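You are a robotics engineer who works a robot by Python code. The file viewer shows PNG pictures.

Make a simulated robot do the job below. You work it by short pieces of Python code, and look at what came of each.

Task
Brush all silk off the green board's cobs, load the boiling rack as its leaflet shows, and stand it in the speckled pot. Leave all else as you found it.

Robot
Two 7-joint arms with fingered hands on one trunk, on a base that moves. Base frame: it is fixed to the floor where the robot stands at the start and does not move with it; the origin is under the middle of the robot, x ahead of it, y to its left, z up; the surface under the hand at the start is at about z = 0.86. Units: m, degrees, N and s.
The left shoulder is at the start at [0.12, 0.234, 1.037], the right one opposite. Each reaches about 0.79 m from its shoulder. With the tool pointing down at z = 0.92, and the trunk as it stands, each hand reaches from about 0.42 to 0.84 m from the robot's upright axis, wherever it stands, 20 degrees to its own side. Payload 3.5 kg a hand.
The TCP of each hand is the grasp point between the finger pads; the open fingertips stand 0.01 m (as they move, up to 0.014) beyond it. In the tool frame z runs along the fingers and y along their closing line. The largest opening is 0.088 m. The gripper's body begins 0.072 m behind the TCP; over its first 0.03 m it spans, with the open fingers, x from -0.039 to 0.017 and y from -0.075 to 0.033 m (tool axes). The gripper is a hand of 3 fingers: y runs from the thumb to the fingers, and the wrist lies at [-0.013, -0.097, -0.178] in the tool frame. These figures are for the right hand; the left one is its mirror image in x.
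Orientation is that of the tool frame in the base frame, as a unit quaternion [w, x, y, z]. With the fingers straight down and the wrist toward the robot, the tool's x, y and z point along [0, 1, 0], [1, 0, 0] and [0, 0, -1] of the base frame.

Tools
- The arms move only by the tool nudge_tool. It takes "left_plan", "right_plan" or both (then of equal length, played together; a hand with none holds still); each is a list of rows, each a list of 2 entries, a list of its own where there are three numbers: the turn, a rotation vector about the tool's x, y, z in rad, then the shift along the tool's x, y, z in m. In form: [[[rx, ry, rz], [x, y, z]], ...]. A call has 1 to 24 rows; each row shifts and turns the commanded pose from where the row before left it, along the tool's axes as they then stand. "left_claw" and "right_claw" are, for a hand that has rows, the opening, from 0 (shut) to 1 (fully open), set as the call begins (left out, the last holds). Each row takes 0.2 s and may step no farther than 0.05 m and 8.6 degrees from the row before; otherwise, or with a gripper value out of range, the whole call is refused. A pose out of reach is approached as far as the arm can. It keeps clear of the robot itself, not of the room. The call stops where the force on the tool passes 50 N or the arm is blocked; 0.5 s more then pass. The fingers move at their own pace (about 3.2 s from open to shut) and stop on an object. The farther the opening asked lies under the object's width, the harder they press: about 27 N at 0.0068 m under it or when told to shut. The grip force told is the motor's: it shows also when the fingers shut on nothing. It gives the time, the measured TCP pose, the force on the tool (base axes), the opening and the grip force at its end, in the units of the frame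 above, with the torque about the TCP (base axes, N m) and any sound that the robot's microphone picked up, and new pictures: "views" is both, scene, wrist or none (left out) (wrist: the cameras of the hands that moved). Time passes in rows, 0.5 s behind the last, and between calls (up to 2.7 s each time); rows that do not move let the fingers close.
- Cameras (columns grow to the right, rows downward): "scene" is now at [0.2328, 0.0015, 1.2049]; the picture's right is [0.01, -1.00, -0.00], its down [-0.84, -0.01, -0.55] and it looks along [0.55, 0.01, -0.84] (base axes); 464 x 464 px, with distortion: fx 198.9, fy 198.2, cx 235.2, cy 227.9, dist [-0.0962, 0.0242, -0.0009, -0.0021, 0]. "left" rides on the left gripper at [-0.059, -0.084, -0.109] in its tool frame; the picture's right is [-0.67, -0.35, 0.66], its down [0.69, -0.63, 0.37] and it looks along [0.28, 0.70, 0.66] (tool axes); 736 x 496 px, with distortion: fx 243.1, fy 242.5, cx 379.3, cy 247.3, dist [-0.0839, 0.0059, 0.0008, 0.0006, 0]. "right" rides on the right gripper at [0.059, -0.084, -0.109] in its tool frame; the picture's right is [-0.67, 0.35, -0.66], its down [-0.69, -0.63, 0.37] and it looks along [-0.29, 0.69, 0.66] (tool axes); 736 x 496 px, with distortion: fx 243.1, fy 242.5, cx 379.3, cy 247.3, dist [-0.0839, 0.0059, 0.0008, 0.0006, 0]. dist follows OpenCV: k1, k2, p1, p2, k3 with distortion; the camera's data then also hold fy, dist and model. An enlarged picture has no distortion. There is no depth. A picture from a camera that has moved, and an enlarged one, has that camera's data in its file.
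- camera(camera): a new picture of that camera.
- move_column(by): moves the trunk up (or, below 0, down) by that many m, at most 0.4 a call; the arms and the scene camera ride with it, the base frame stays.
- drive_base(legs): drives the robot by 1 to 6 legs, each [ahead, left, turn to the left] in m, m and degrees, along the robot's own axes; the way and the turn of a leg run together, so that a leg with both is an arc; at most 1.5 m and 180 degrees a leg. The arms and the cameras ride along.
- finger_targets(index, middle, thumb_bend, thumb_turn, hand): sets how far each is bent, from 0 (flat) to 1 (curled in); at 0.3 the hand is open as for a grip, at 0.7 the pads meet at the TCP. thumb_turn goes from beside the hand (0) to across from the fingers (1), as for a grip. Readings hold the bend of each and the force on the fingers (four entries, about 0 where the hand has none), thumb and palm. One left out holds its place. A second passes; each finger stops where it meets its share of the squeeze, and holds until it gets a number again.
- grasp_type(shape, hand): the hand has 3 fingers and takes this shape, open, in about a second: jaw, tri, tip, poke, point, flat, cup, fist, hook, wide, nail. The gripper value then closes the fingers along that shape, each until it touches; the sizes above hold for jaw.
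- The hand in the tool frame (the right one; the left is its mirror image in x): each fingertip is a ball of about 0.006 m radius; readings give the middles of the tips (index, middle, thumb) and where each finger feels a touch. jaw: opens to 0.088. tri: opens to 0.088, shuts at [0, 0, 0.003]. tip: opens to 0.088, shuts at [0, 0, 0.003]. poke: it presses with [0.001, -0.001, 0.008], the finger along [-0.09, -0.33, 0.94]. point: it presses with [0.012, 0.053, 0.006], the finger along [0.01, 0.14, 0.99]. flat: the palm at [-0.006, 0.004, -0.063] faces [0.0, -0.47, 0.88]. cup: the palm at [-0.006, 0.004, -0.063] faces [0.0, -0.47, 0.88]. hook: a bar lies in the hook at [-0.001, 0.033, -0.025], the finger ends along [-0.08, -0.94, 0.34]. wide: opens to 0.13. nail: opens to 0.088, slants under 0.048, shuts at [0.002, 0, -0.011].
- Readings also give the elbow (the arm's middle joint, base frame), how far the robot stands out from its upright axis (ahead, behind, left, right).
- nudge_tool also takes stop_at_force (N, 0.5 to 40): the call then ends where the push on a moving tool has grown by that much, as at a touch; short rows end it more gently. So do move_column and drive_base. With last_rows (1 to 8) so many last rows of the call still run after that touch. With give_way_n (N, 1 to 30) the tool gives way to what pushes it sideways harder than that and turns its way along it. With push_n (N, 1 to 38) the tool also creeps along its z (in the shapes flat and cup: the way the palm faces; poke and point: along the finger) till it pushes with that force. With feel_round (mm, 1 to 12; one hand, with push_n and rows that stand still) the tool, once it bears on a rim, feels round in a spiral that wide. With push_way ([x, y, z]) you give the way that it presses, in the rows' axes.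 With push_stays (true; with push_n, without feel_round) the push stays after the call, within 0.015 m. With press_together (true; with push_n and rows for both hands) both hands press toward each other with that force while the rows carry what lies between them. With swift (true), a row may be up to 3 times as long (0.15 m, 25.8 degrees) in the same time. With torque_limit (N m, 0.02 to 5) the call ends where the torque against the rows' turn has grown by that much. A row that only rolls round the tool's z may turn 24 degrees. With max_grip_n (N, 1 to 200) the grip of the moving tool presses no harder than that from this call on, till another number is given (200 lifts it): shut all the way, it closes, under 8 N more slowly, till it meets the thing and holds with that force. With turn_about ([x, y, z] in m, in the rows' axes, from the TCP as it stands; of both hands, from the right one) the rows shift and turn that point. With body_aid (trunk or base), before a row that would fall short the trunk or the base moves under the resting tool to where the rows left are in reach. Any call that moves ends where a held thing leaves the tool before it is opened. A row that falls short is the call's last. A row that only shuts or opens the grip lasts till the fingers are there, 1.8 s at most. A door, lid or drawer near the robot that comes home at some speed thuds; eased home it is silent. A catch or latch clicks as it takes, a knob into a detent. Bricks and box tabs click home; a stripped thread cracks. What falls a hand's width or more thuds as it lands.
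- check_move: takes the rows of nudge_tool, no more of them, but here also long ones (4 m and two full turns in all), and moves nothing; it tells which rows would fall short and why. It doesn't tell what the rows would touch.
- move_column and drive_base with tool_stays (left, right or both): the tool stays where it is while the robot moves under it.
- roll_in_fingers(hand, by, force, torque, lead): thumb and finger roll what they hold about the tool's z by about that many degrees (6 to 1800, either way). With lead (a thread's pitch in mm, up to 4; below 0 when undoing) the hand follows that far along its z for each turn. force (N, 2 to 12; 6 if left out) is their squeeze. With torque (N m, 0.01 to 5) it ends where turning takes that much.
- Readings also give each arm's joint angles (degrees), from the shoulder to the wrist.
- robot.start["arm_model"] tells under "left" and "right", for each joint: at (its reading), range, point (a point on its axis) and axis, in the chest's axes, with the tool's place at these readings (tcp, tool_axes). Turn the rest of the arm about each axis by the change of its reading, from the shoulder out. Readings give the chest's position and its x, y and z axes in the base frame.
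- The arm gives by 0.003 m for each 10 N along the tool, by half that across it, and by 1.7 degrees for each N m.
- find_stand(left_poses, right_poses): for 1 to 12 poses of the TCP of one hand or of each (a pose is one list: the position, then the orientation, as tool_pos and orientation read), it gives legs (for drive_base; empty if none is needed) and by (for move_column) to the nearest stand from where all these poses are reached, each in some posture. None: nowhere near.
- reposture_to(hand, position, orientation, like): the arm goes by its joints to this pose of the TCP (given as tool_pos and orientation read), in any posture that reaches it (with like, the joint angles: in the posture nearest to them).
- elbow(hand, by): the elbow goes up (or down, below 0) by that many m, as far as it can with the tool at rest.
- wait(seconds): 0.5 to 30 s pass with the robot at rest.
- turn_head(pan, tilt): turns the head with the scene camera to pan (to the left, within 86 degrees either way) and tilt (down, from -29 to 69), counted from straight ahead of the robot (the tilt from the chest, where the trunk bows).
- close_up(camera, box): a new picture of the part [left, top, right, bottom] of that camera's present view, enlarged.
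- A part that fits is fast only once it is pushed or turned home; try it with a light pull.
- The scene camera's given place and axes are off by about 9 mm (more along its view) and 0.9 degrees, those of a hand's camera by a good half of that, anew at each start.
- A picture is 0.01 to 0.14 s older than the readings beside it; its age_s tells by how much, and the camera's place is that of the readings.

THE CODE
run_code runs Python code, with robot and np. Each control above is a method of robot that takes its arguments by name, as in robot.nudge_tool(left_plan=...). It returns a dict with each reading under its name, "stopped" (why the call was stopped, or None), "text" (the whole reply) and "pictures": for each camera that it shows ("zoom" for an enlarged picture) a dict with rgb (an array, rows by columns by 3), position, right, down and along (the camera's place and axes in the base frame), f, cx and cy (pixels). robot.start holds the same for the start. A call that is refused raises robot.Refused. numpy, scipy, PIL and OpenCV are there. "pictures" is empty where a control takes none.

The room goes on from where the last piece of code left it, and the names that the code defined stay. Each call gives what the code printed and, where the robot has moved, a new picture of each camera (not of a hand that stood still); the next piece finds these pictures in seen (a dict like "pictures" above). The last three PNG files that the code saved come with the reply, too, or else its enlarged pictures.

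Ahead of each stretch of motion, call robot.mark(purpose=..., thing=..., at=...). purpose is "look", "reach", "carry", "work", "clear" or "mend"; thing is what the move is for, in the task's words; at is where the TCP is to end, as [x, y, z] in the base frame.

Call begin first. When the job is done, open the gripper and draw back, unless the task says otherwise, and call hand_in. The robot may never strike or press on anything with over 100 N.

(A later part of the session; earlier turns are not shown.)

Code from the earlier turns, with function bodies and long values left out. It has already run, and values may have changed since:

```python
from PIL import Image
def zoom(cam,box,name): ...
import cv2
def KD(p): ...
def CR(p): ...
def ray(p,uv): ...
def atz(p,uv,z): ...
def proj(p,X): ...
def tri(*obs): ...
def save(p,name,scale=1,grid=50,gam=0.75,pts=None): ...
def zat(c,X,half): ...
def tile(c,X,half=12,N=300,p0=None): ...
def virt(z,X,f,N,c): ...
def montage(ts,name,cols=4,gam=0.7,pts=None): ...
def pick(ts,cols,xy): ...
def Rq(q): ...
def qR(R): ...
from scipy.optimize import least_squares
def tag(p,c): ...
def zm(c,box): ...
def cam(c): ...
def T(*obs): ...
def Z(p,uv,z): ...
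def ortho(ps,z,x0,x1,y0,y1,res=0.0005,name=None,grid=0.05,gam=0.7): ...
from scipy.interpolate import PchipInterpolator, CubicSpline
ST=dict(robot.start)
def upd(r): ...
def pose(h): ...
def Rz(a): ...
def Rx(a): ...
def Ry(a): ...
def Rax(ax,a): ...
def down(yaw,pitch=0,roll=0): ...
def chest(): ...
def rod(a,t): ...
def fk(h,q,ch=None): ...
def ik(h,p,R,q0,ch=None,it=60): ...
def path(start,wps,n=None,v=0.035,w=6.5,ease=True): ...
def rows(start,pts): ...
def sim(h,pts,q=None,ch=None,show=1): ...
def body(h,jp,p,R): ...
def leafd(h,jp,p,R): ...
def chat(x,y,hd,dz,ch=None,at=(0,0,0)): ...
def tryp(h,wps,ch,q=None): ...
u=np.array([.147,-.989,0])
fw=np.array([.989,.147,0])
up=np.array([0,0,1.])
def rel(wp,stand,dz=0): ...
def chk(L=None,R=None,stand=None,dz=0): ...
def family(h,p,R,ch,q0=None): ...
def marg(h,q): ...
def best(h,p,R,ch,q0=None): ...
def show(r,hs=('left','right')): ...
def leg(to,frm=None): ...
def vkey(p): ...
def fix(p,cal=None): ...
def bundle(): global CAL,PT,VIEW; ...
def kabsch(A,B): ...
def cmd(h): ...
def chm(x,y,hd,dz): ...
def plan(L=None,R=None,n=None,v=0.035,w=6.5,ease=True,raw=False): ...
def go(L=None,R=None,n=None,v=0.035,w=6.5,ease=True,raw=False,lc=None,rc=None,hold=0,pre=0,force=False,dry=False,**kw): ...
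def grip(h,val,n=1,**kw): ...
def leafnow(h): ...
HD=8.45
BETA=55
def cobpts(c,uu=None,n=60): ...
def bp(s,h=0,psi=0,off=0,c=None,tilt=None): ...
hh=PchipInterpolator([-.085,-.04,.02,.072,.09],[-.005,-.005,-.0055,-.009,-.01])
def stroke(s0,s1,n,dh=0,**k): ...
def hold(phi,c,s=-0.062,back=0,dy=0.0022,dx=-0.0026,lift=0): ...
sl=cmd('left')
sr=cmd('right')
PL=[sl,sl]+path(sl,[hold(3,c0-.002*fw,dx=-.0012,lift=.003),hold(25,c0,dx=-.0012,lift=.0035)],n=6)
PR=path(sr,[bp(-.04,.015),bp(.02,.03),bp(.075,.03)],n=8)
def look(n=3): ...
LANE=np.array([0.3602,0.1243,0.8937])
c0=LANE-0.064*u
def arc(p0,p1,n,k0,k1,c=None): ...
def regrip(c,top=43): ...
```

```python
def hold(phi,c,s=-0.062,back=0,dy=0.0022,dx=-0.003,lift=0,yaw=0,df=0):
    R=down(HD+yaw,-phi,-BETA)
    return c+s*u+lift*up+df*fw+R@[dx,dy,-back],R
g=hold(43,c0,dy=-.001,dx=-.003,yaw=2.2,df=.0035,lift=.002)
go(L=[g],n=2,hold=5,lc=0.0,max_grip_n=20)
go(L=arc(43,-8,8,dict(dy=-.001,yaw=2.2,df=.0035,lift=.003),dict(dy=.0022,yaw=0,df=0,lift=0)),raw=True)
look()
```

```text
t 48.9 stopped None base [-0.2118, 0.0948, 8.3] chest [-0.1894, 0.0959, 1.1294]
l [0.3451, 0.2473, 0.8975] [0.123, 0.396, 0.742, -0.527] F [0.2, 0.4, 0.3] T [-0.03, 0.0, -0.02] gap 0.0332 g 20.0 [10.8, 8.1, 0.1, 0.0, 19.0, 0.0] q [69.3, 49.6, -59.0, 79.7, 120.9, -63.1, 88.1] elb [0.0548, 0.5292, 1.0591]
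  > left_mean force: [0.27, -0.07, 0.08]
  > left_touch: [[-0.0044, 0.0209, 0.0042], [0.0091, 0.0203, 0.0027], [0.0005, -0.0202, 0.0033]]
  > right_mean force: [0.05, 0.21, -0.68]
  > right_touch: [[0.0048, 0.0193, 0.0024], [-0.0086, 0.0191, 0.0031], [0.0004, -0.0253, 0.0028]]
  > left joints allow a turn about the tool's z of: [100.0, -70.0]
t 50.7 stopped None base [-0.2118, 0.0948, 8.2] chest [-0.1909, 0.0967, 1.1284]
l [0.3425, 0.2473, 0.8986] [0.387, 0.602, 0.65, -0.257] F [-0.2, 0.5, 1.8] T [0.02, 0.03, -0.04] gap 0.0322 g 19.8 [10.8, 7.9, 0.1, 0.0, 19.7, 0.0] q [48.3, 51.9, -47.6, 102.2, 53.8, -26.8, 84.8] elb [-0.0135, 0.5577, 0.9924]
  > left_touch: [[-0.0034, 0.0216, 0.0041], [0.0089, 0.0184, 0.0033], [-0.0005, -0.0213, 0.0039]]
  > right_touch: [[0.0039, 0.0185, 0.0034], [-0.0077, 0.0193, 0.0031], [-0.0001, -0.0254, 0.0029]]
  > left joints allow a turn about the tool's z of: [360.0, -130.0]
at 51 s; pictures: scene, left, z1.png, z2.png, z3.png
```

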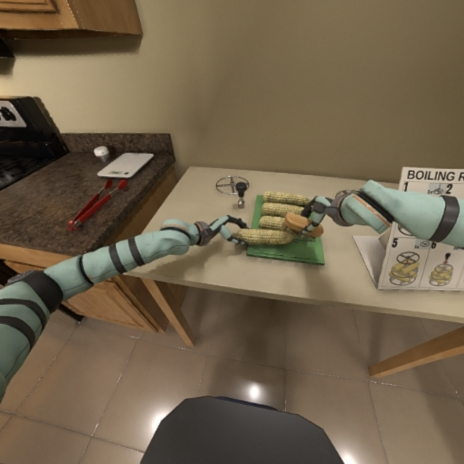

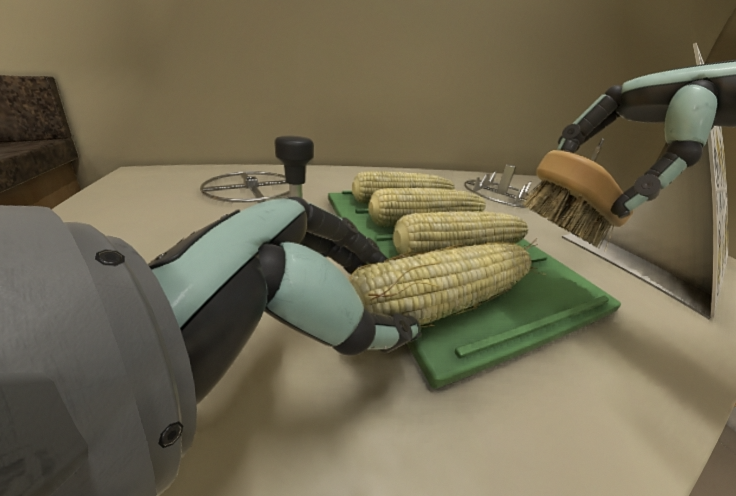

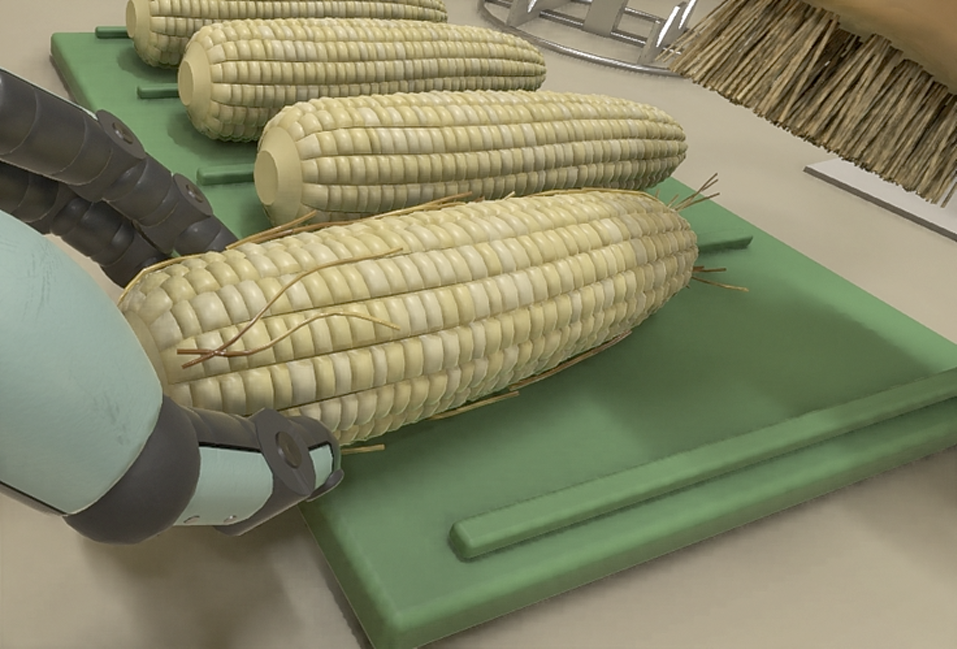

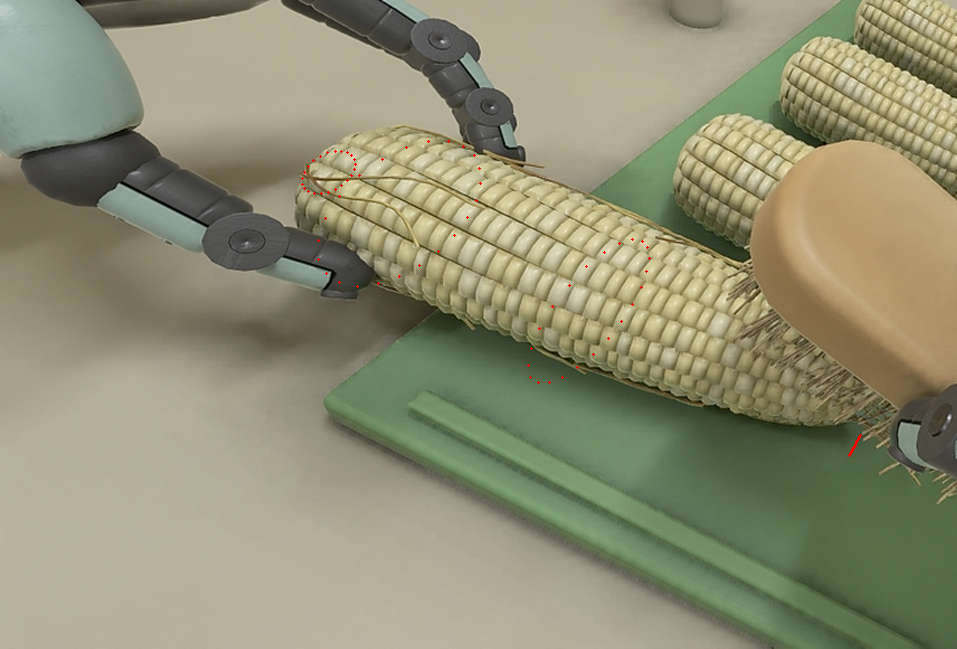

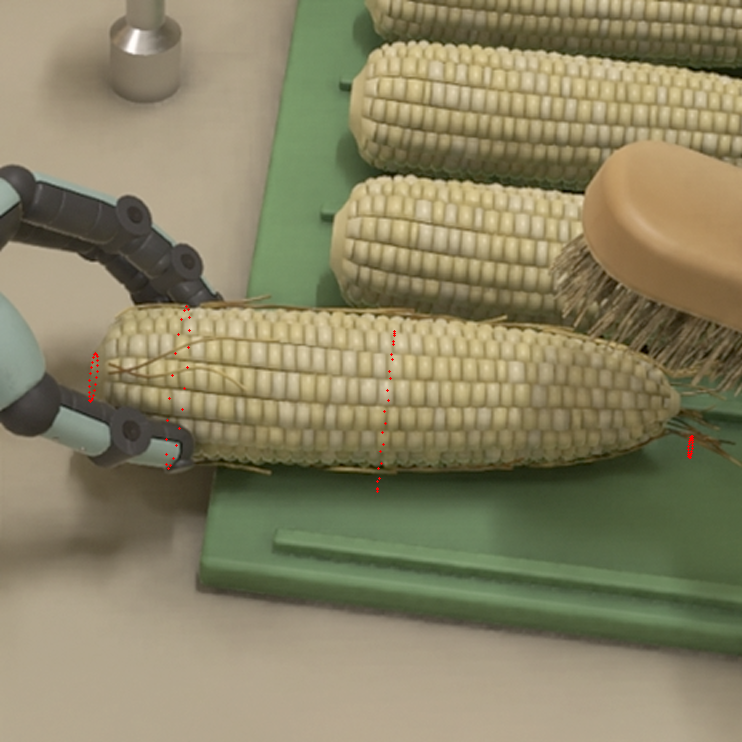

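```python
rp=PchipInterpolator([-.0855,-.08,-.07,-.06,-.04,-.02,0,.02,.04,.05,.06,.07,.08,.0845],[.009,.0171,.0214,.0225,.023,.0228,.0222,.0215,.02,.019,.0169,.0143,.009,.003])
def axis_of(x): return Rz(x[3])@Rx(-x[4])@np.array([0,-1.,0])   # x[3] yaw, x[4] tip up
def isyel(px):
    px=px.astype(float);return (px[...,0]>.93*px[...,1])&(px[...,2]<.76*px[...,1])&(px[...,0]<1.2*px[...,1])&(px[...,1]>45)
def isgreen(px):
    px=px.astype(float);return (px[...,0]<.8*px[...,1])&(px[...,2]<.8*px[...,1])
def fitcob(ps,c,yaw=8.45,pit=0,verbose=True):
    x=np.r_[c,yaw,pit];x0=x.copy();ps=[fix(p) for p in ps]
    for wdw in [.012,.005,.003]:
        E=[];a=axis_of(x)
        for p in ps:
            im=cv2.GaussianBlur(p['rgb'],(0,0),1.0)
            for s in np.arange(-.066,.072,.004):
                cc=x[:3]+s*a;e=np.cross(cc-p['position'],a);e/=np.linalg.norm(e)
                for sg in (1,-1):
                    t=sg*(float(rp(s))+np.linspace(-wdw,wdw,61));uv=proj(p,cc+t[:,None]*e).astype(np.float32)
                    px=cv2.remap(im,uv[None,:,0],uv[None,:,1],cv2.INTER_LINEAR)[0]
                    y=isyel(px);g=isgreen(px)
                    sc_=np.cumsum(y)+np.cumsum(g[::-1])[::-1];k=int(np.mean(np.where(sc_==sc_.max())[0]))
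                    if 4<k<56 and y[:k].mean()>.55 and g[k:].mean()>.6:E.append((p['position'],ray(p,uv[k])))
        O=np.array([e[0] for e in E]);D=np.array([e[1] for e in E]);ss=np.linspace(-.084,.083,85)
        def res(x):
            a=axis_of(x);t=((x[:3]-O)@a)[:,None]+ss[None];da=D@a
            n=np.cross(D,a);tc=np.einsum('ij,ij->i',np.cross(x[:3]-O,a),n)/np.einsum('ij,ij->i',n,n)
            Pq=O[:,None]+(tc[:,None]+np.linspace(-.03,.03,61))[...,None]*D[:,None]-x[:3];s=Pq@a
            d=(np.linalg.norm(Pq-s[...,None]*a,axis=2)-rp(np.clip(s,-.085,.084))).min(1)
            return np.r_[d/.0006,(x-x0)/[.02,.02,.005,10,5],(x[:3]-x0[:3])@a/.001]
        s=least_squares(res,x,loss='cauchy',f_scale=2,x_scale=[.001,.001,.001,1,1]);x=s.x
    if verbose:print('cob',x,len(E),np.median(np.abs(s.fun)).round(2))
    return x
def cobviews(c,cs=('left','right','scene')): return [zat(k,c,36 if k=='scene' else 100) for k in cs]
V=cobviews(c0);x=fitcob(V,c0+.002*u+.006*fw,12)
print((x[:3]-c0)@np.c_[u,fw,up])
for i,p in enumerate(V): save(fix(p),f'z{i+1}.png',1,pts=cobpts(x[:3],axis_of(x),40))
```

```text
cob [ 0.3558  0.1861  0.8996 14.1907  1.6499] 70 0.84
[0.0022 0.0047 0.0059]
at 51 s; pictures: z1.png, z2.png, z3.png
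```

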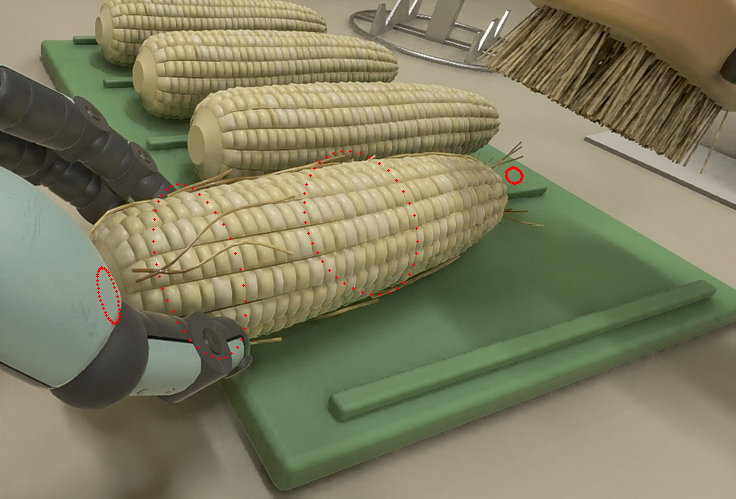

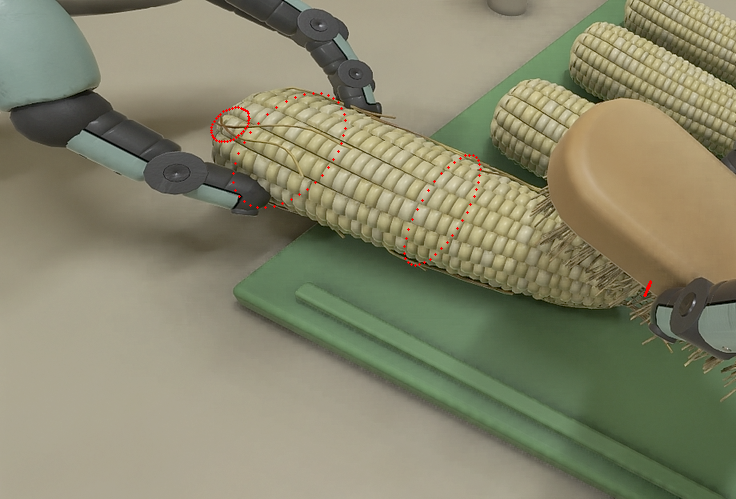

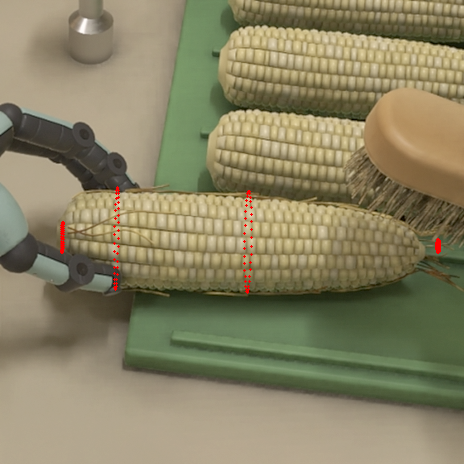

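```python
robot.mark(purpose='work',thing='brush silk off the cob',at=bp(-.05)[0].tolist())
cb=c0+.001*u+.002*fw+.001*up
go(L=[hold(-8,c0,yaw=-4.5)],R=[bp(.066,-.001,psi=6,c=cb)],n=4)
def brushpass(psi,cb,s0=.066,smin=-.052,push=3.5):
    P_=[bp(s0,float(hh(s0))+.002,psi=psi,c=cb)]*2+stroke(s0,smin,9,psi=psi,c=cb)+stroke(smin,.0,4,psi=psi,c=cb)
    r=go(R=P_,raw=True,push_n=push);print('left F',ST['left_contact_force'],ST['left_finger forces'],'h',cmd('right')[0]-bp(0,psi=psi,c=cb)[0])
brushpass(6,cb)
look()
```

```text
t 51.8 stopped None base [-0.2118, 0.0948, 8.2] chest [-0.1909, 0.0966, 1.1284]
l [0.3435, 0.2476, 0.8975] [0.38, 0.628, 0.624, -0.268] F [0.0, -1.2, 3.2] T [0.0, -0.03, 0.01] gap 0.0324 g 20.2 [11.3, 7.7, 0.0, 0.0, 19.6, 0.0] q [54.9, 55.7, -56.7, 99.1, 63.8, -17.7, 74.5] elb [-0.0025, 0.5637, 1.0193]
r [0.3715, 0.1145, 0.9453] [-0.133, 0.654, 0.738, 0.102] F [-0.2, -0.9, 0.0] T [0.0, 0.01, 0.04] gap 0.0303 g 27.4 [16.4, 10.3, 0.0, 0.0, 26.6, 0.0] q [92.7, 54.0, -81.1, 101.8, -137.9, 63.5, -108.8] elb [0.1827, -0.2321, 1.1606]
  > left_touch: [[-0.0041, 0.0216, 0.0041], [0.0083, 0.0182, 0.0031], [0.0, -0.0212, 0.0018]]
  > right_touch: [[0.0041, 0.019, 0.0032], [-0.0093, 0.0197, 0.0036], [-0.0003, -0.0252, 0.0032]]
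  > left joints allow a turn about the tool's z of: [110.0, -130.0]
  > right joints allow a turn about the tool's z of: [130.0, -40.0]
t 55.2 stopped None base [-0.2118, 0.0948, 8.3] chest [-0.1914, 0.0971, 1.1294]
r [0.36, 0.1895, 0.9512] [-0.05, 0.655, 0.754, 0.033] F [-0.1, 1.5, 6.2] T [0.01, 0.08, -0.01] gap 0.0305 g 26.9 [17.4, 9.0, 0.0, 0.0, 27.0, 0.0] q [104.7, 36.6, -88.8, 90.1, -137.8, 75.7, -112.8] elb [0.2012, -0.1303, 1.1892]
  > left_touch: [[-0.0048, 0.0202, 0.004], [0.0089, 0.0199, 0.0031], [0.0005, -0.0213, 0.0017]]
  > right_touch: [[0.0046, 0.0181, 0.003], [-0.0093, 0.017, 0.0025], [0.001, -0.026, 0.0034]]
  > right joints allow a turn about the tool's z of: [90.0, -40.0]
left F [-0.6, -1.1, 5.2] [10.4, 9.1, 0.0, 0.0, 19.9, 0.0] h [-0.0013 -0.     -0.0065]
at 55 s; pictures: scene, right, left, z1.png, z2.png, z3.png
```

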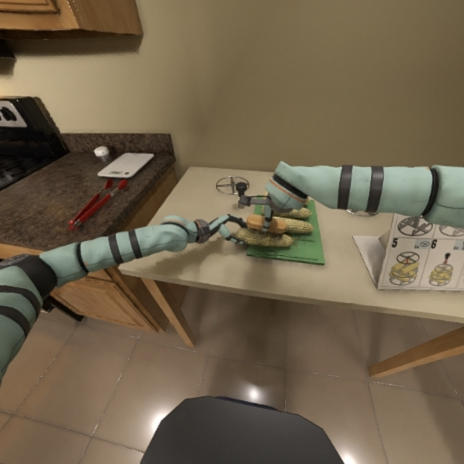

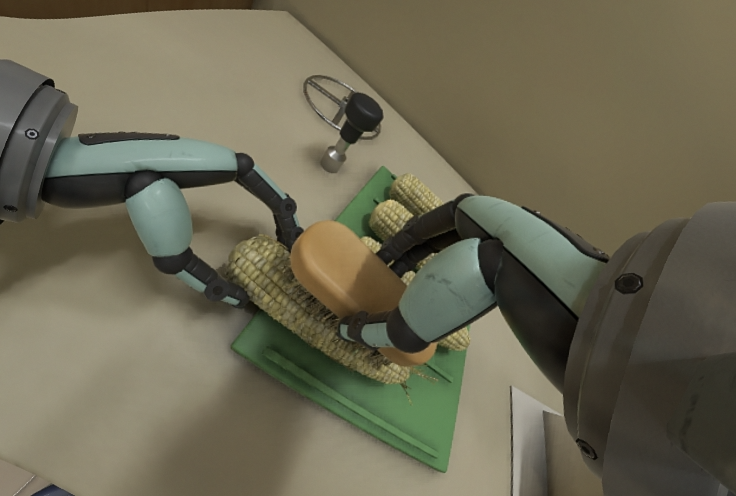

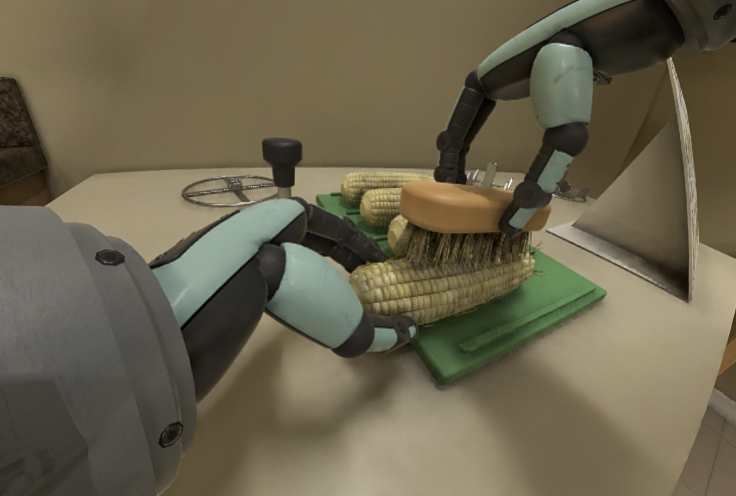

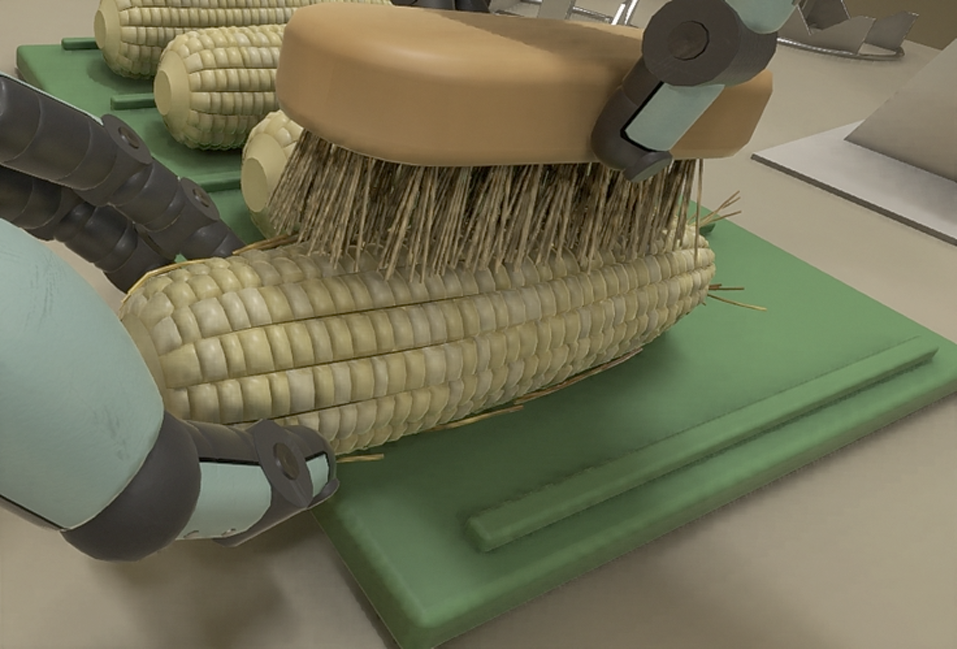

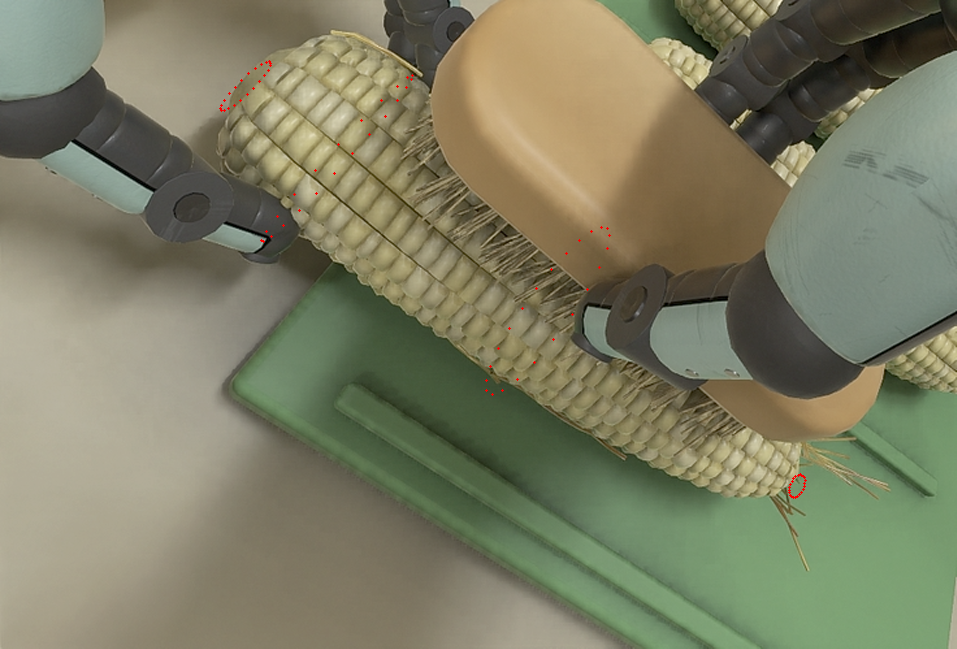

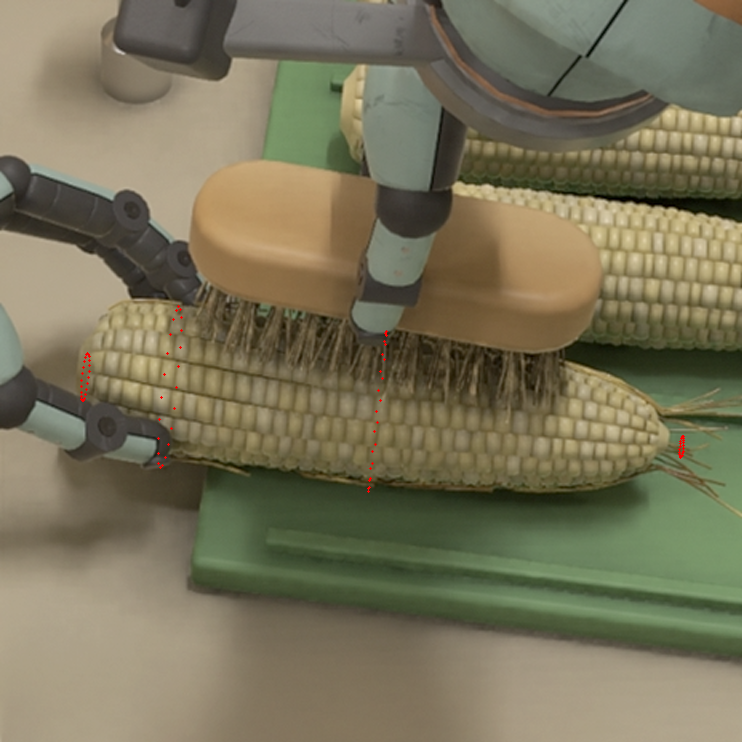

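```python
robot.mark(purpose='work',thing='turn the silky cob',at=hold(-8,c0)[0].tolist())
sl=cmd('left');sr=cmd('right')
PL=[sl]+path(sl,[hold(-16,c0,yaw=-4.5,lift=.003),hold(-29,c0,yaw=-4.5,lift=.0025)],n=5)
PR=path(sr,[bp(.02,.015,psi=4),bp(.08,.03)],n=6)
go(L=PL,R=PR,raw=True)
Va=cobviews(c0)
s=cmd('left');a=arc(-29,43,10,dict(dy=0,dx=-.003,yaw=-4,lift=.002),dict(dy=-.002,dx=-.003,yaw=0,lift=.002),c0)
go(L=[s,s,hold(-29,c0,dy=.001,yaw=-4.5,lift=.002)]+a,raw=True,lc=0.56)
look();save(Va[2],'z1.png',1.6)
```

```text
t 57.0 stopped None base [-0.2118, 0.0948, 8.2] chest [-0.1905, 0.096, 1.1298]
l [0.3433, 0.2457, 0.8994] [0.476, 0.672, 0.549, -0.144] F [-0.7, 0.1, -0.5] T [0.07, 0.0, -0.03] gap 0.0319 g 20.0 [9.7, 8.1, 0.0, 0.0, 19.3, 0.0] q [41.2, 48.3, -44.2, 99.3, 41.5, -6.2, 63.5] elb [-0.0365, 0.5492, 0.9586]
r [0.3673, 0.0999, 0.9704] [-0.121, 0.641, 0.74, 0.163] F [-0.2, 0.0, -0.3] T [-0.05, -0.01, 0.01] gap 0.0301 g 26.8 [16.1, 11.0, 0.0, 0.1, 27.2, 0.0] q [92.5, 60.8, -80.8, 109.6, -143.6, 59.0, -101.4] elb [0.1663, -0.2632, 1.1669]
  > left_touch: [[-0.0039, 0.0195, 0.0046], [0.0085, 0.0189, 0.0033], [0.0015, -0.0212, 0.0018]]
  > right_touch: [[0.0044, 0.0179, 0.0027], [-0.0089, 0.0179, 0.0025], [-0.0008, -0.0257, 0.003]]
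  > left joints allow a turn about the tool's z of: [300.0, -100.0]
  > right joints allow a turn about the tool's z of: [330.0, -40.0]
t 60.8 stopped None base [-0.2118, 0.0948, 8.3] chest [-0.1894, 0.0962, 1.1294]
l [0.3432, 0.2471, 0.8993] [0.111, 0.41, 0.736, -0.527] F [-0.3, -0.1, 0.2] T [-0.01, 0.0, 0.0] gap 0.0499 g 0.0 [0.2, 0.0, 0.0, 0.0, 0.0, 0.1] q [72.5, 50.9, -64.2, 79.3, 125.6, -61.3, 84.3] elb [0.0596, 0.5312, 1.0731]
  > right_touch: [[0.0041, 0.0183, 0.0027], [-0.0096, 0.0176, 0.0031], [-0.0006, -0.0256, 0.0027]]
  > left joints allow a turn about the tool's z of: [100.0, -70.0]
at 61 s; pictures: scene, right, left, z2.png, z3.png, z1.png
```

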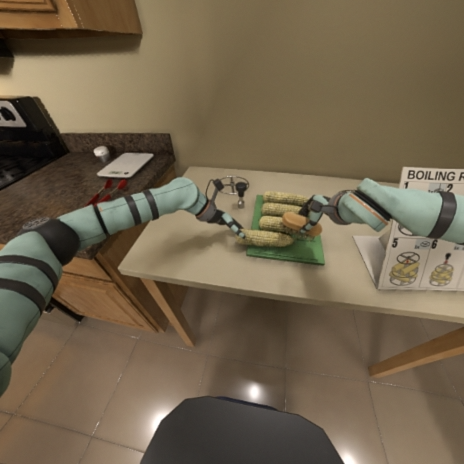

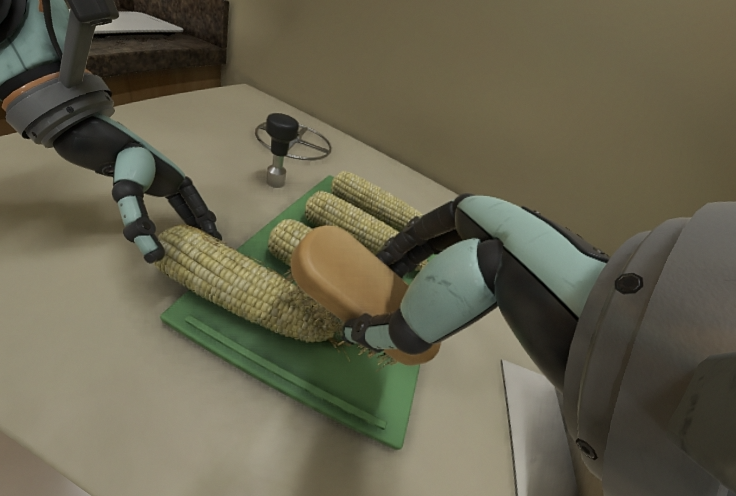

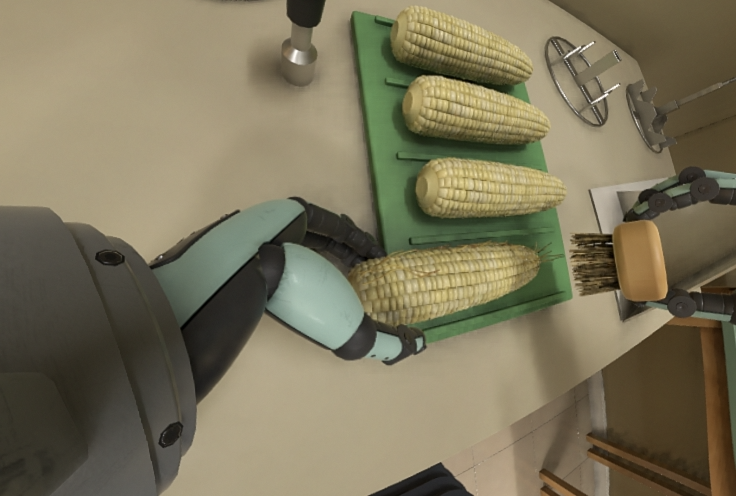

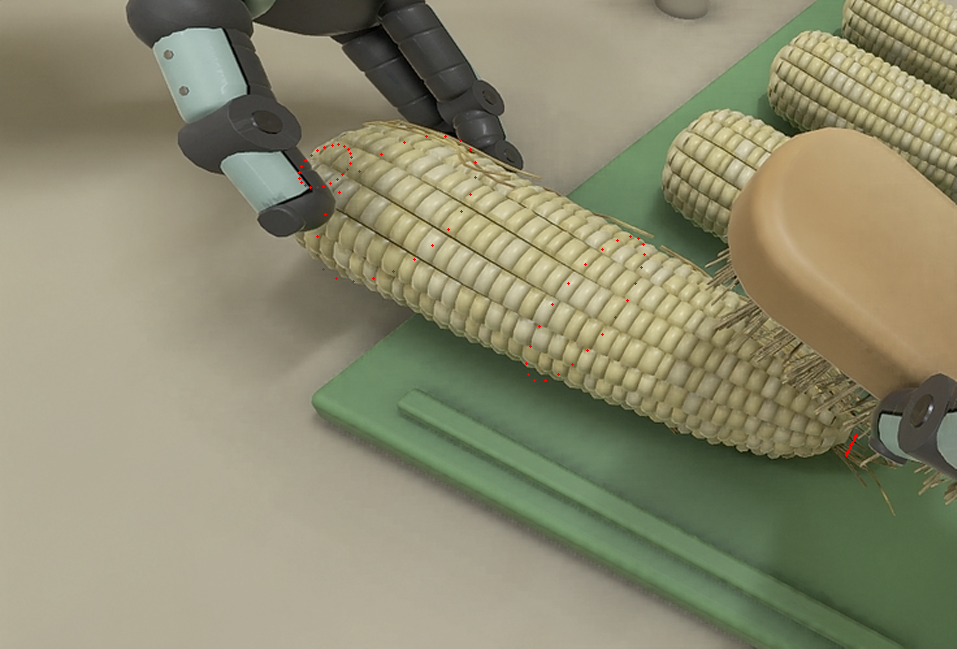

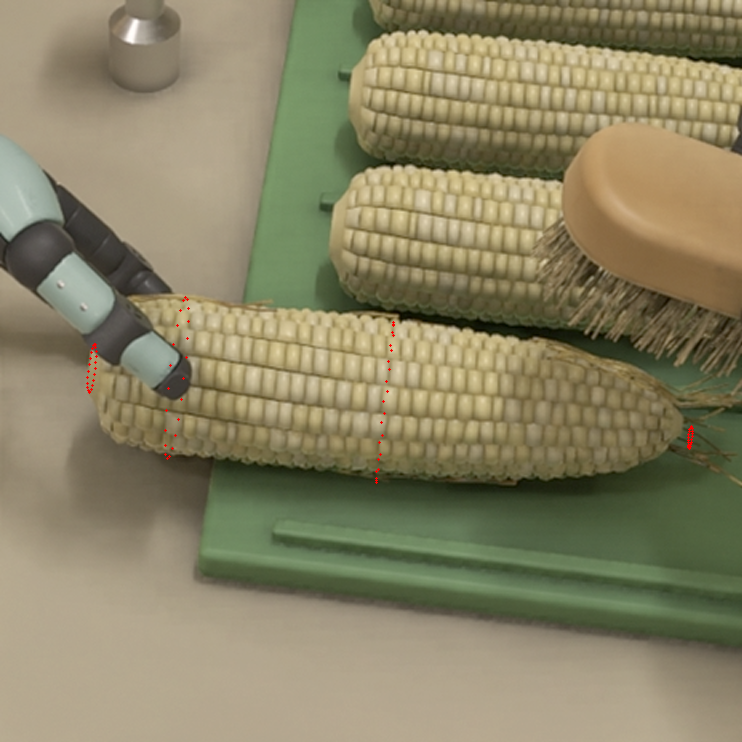

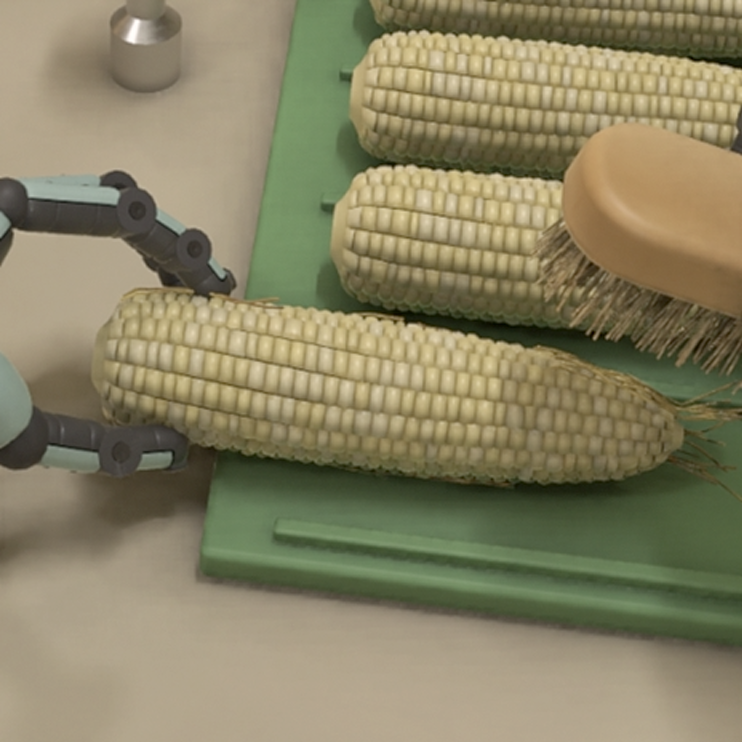

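```python
def unwrap(ps,c,yaw=HD,pit=0,name='u.png'):
    a=axis_of([0,0,0,yaw,pit]);f=np.cross(up,a);f/=np.linalg.norm(f);z=np.cross(a,f)
    s=np.linspace(-.084,.082,900);th=np.radians(np.linspace(90,-130,441));S,TH=np.meshgrid(s,th)
    N=np.sin(TH)[...,None]*f+np.cos(TH)[...,None]*z;X=c+S[...,None]*a+rp(S)[...,None]*N;o=[]
    for p in ps:
        p=fix(p);uv=proj(p,X.reshape(-1,3)).astype(np.float32).reshape(*S.shape,2)
        im=cv2.remap(p['rgb'],uv[...,0],uv[...,1],cv2.INTER_CUBIC);im=(255*(im/255.)**.75).astype(np.uint8)
        im[((p['position']-X)*N).sum(2)<0]=0
        for t in range(-120,90,30): cv2.putText(im,f'-{t:+d}',(0,(90-t)*2+4),0,.4,(255,0,0),1)
        o.append(im)
    Image.fromarray(np.vstack(o)).save(name)
unwrap(cobviews(c0,('left','right')),c0+.001*u+.001*up+.001*fw)
go(L=[hold(43,c0,dy=0,dx=-.002,lift=.001)],n=2,hold=5,lc=0.0)
go(L=arc(43,-10,8,dict(dy=0,dx=-.002,lift=.003),dict(dy=0,dx=-.002,lift=.0015)),raw=True)
V=cobviews(c0);save(V[0],'z1.png',1.3);save(fix(V[2]),'z2.png',1.6,pts=cobpts(c0,n=24))
```

```text
t 62.2 stopped None base [-0.2118, 0.0948, 8.3] chest [-0.1895, 0.0963, 1.1294]
l [0.3436, 0.247, 0.8957] [0.113, 0.409, 0.737, -0.527] F [0.0, -0.5, -0.4] T [0.0, 0.05, -0.02] gap 0.0338 g 16.9 [9.3, 6.4, 0.0, 0.1, 15.8, 0.0] q [72.4, 50.5, -64.1, 78.8, 125.4, -61.2, 84.0] elb [0.0583, 0.5314, 1.0677]
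  > left_mean force: [0.21, -0.09, -0.03]
  > left_touch: [[-0.0047, 0.0187, 0.0037], [0.0094, 0.02, 0.0034], [0.0004, -0.0214, 0.0033]]
  > right_mean force: [-0.19, 0.29, -0.53]
  > right_touch: [[0.004, 0.0177, 0.0032], [-0.0096, 0.0177, 0.0029], [0.0004, -0.0261, 0.0034]]
  > left joints allow a turn about the tool's z of: [100.0, -70.0]
t 64.2 stopped None base [-0.2118, 0.0948, 8.3] chest [-0.1896, 0.0965, 1.1284]
l [0.3409, 0.2464, 0.9001] [0.399, 0.609, 0.64, -0.244] F [-0.7, 0.6, 2.1] T [-0.02, 0.03, -0.02] gap 0.0323 g 19.9 [11.1, 6.7, 0.0, 0.1, 18.5, 0.0] q [49.4, 53.4, -50.4, 102.8, 46.8, -23.1, 89.6] elb [-0.014, 0.5612, 0.9994]
  > left_touch: [[-0.0031, 0.0196, 0.003], [0.0092, 0.019, 0.0028], [-0.0006, -0.0207, 0.0023]]
  > right_touch: [[0.0039, 0.0181, 0.0036], [-0.0092, 0.0183, 0.0027], [0.0003, -0.0261, 0.0037]]
  > left joints allow a turn about the tool's z of: [360.0, -130.0]
at 64 s; pictures: scene, left, u.png, z1.png, z2.png
```

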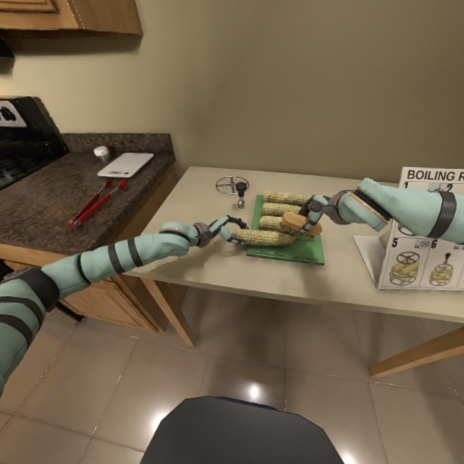

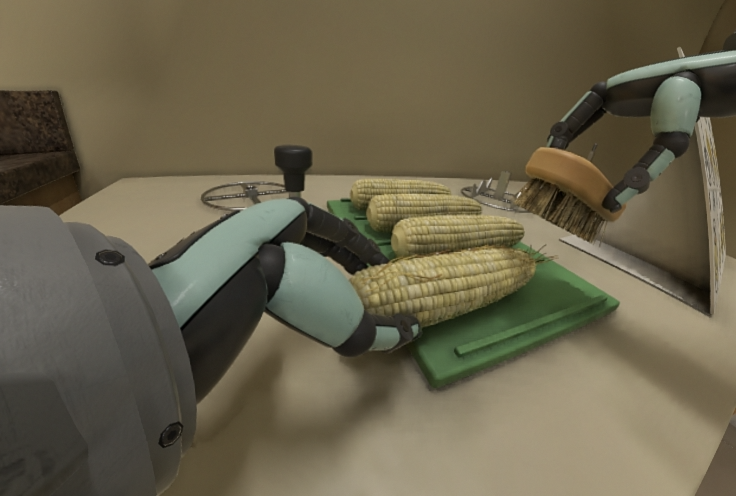

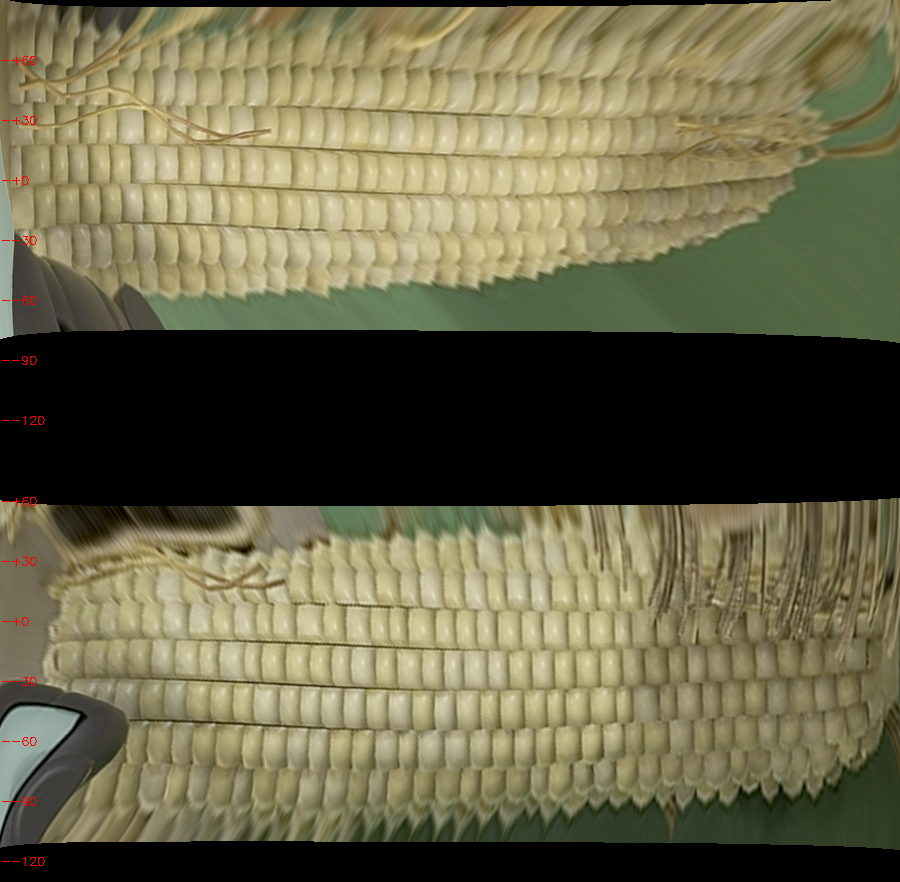

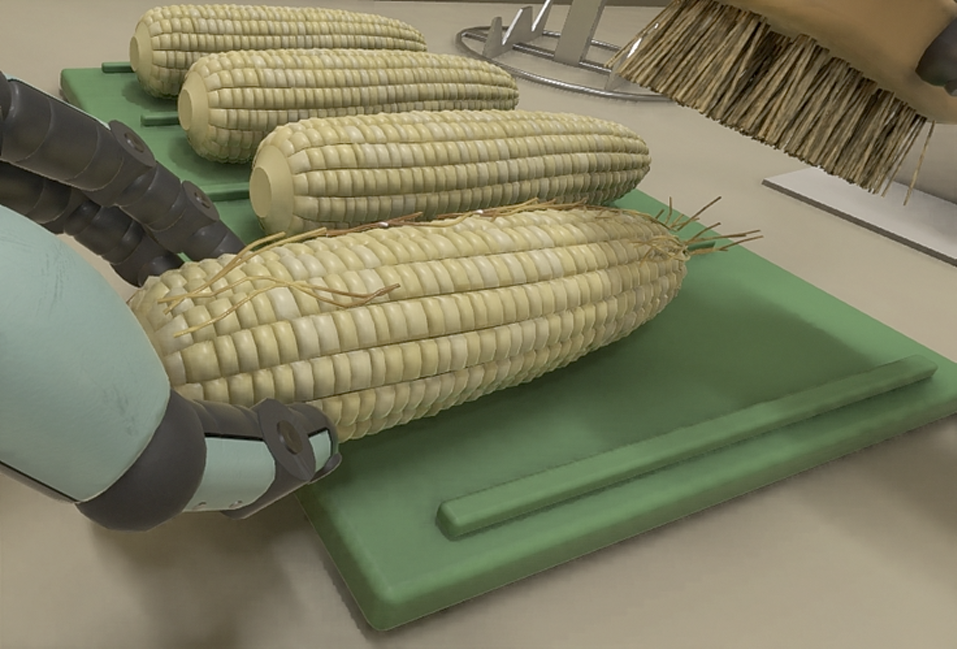

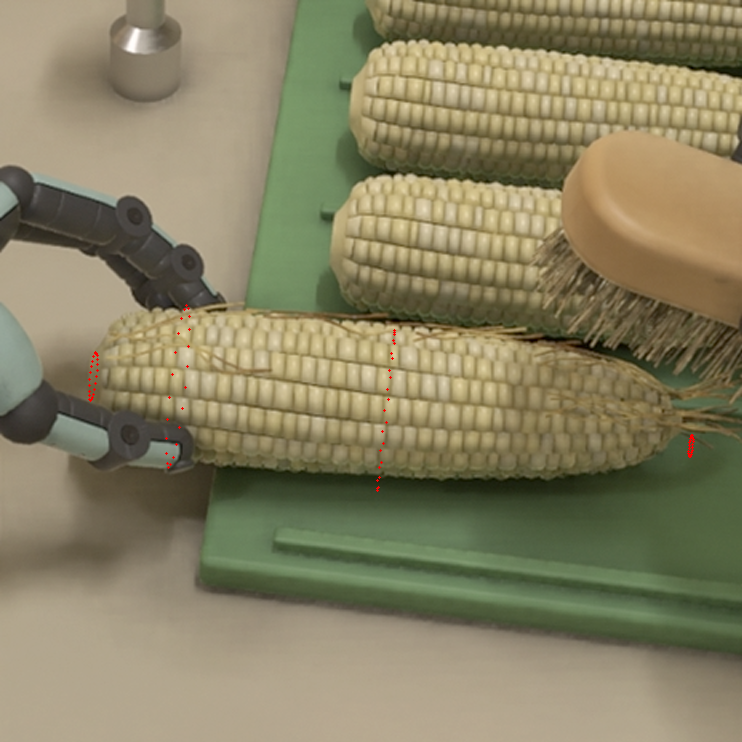

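```python
robot.mark(purpose='work',thing='brush silk off the cob',at=bp(.075)[0].tolist())
tl=PchipInterpolator([-.085,-.052,-.025,0,.03,.05,.06,.07,.09],[-4,-3.5,-.8,1.5,4,8,12,16,19])
cb=c0+.001*u+.002*fw+.001*up
go(L=[hold(-10,c0,dy=0,dx=-.002,lift=.002,yaw=-2.5)],R=[bp(.04,.008,psi=8,c=cb),bp(.02,-.003,psi=8,c=cb)],n=4)
def brushpass(p1,p2,cb,smin=-.052,push=4):
    P_=[bp(.02,-.0045,psi=p1,c=cb)]+stroke(.02,smin,5,psi=p1,c=cb)+stroke(smin,.076,10,psi=p2,c=cb)
    r=go(R=P_,raw=True,push_n=push);print('left F',ST['left_contact_force'],ST['left_finger forces'],'h',cmd('right')[0]-bp(.076,psi=p2,c=cb)[0])
brushpass(8,8,cb)
look()
```

```text
t 66.1 stopped None base [-0.2118, 0.0948, 8.3] chest [-0.1894, 0.0968, 1.1283]
l [0.3405, 0.2476, 0.8996] [0.394, 0.622, 0.629, -0.249] F [-0.1, -1.0, 3.4] T [0.01, 0.05, -0.03] gap 0.0322 g 20.5 [11.4, 8.0, 0.0, 0.0, 19.0, 0.0] q [52.3, 55.5, -54.3, 101.9, 50.1, -19.0, 86.2] elb [-0.0127, 0.5679, 1.0086]
r [0.3631, 0.1671, 0.951] [-0.07, 0.654, 0.753, 0.026] F [0.1, 0.4, -0.9] T [0.01, -0.01, 0.0] gap 0.03 g 26.9 [15.8, 10.7, 0.1, 0.1, 26.9, 0.1] q [104.2, 40.9, -88.9, 92.2, -134.0, 73.4, -114.4] elb [0.1956, -0.1528, 1.1934]
  > left_touch: [[-0.0039, 0.0193, 0.0036], [0.0093, 0.0197, 0.0026], [0.0016, -0.0204, 0.0027]]
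  > right_touch: [[0.0042, 0.0179, 0.003], [-0.0095, 0.0173, 0.0024], [-0.0001, -0.0253, 0.0028]]
  > left joints allow a turn about the tool's z of: [360.0, -130.0]
  > right joints allow a turn about the tool's z of: [100.0, -40.0]
t 69.8 stopped None base [-0.2118, 0.0948, 8.3] chest [-0.1907, 0.0958, 1.1286]
r [0.3719, 0.1036, 0.9329] [-0.162, 0.655, 0.731, 0.107] F [1.2, -1.8, 4.6] T [0.04, 0.0, -0.02] gap 0.0301 g 26.8 [17.7, 8.8, 0.0, 0.1, 26.5, 0.1] q [92.1, 56.3, -83.7, 101.6, -133.6, 56.9, -107.0] elb [0.1788, -0.2472, 1.1585]
  > left_touch: [[-0.0037, 0.02, 0.0047], [0.0083, 0.0201, 0.0023], [-0.0005, -0.0207, 0.002]]
  > right_touch: [[0.0036, 0.018, 0.0027], [-0.0088, 0.0179, 0.0035], [0.0013, -0.0255, 0.0028]]
  > right joints allow a turn about the tool's z of: [130.0, -30.0]
left F [0.5, -0.2, 5.4] [11.8, 7.5, 0.1, 0.0, 18.6, 0.1] h [-0.0044  0.0009 -0.0109]
at 70 s; pictures: scene, right, z1.png, z2.png, z3.png
```

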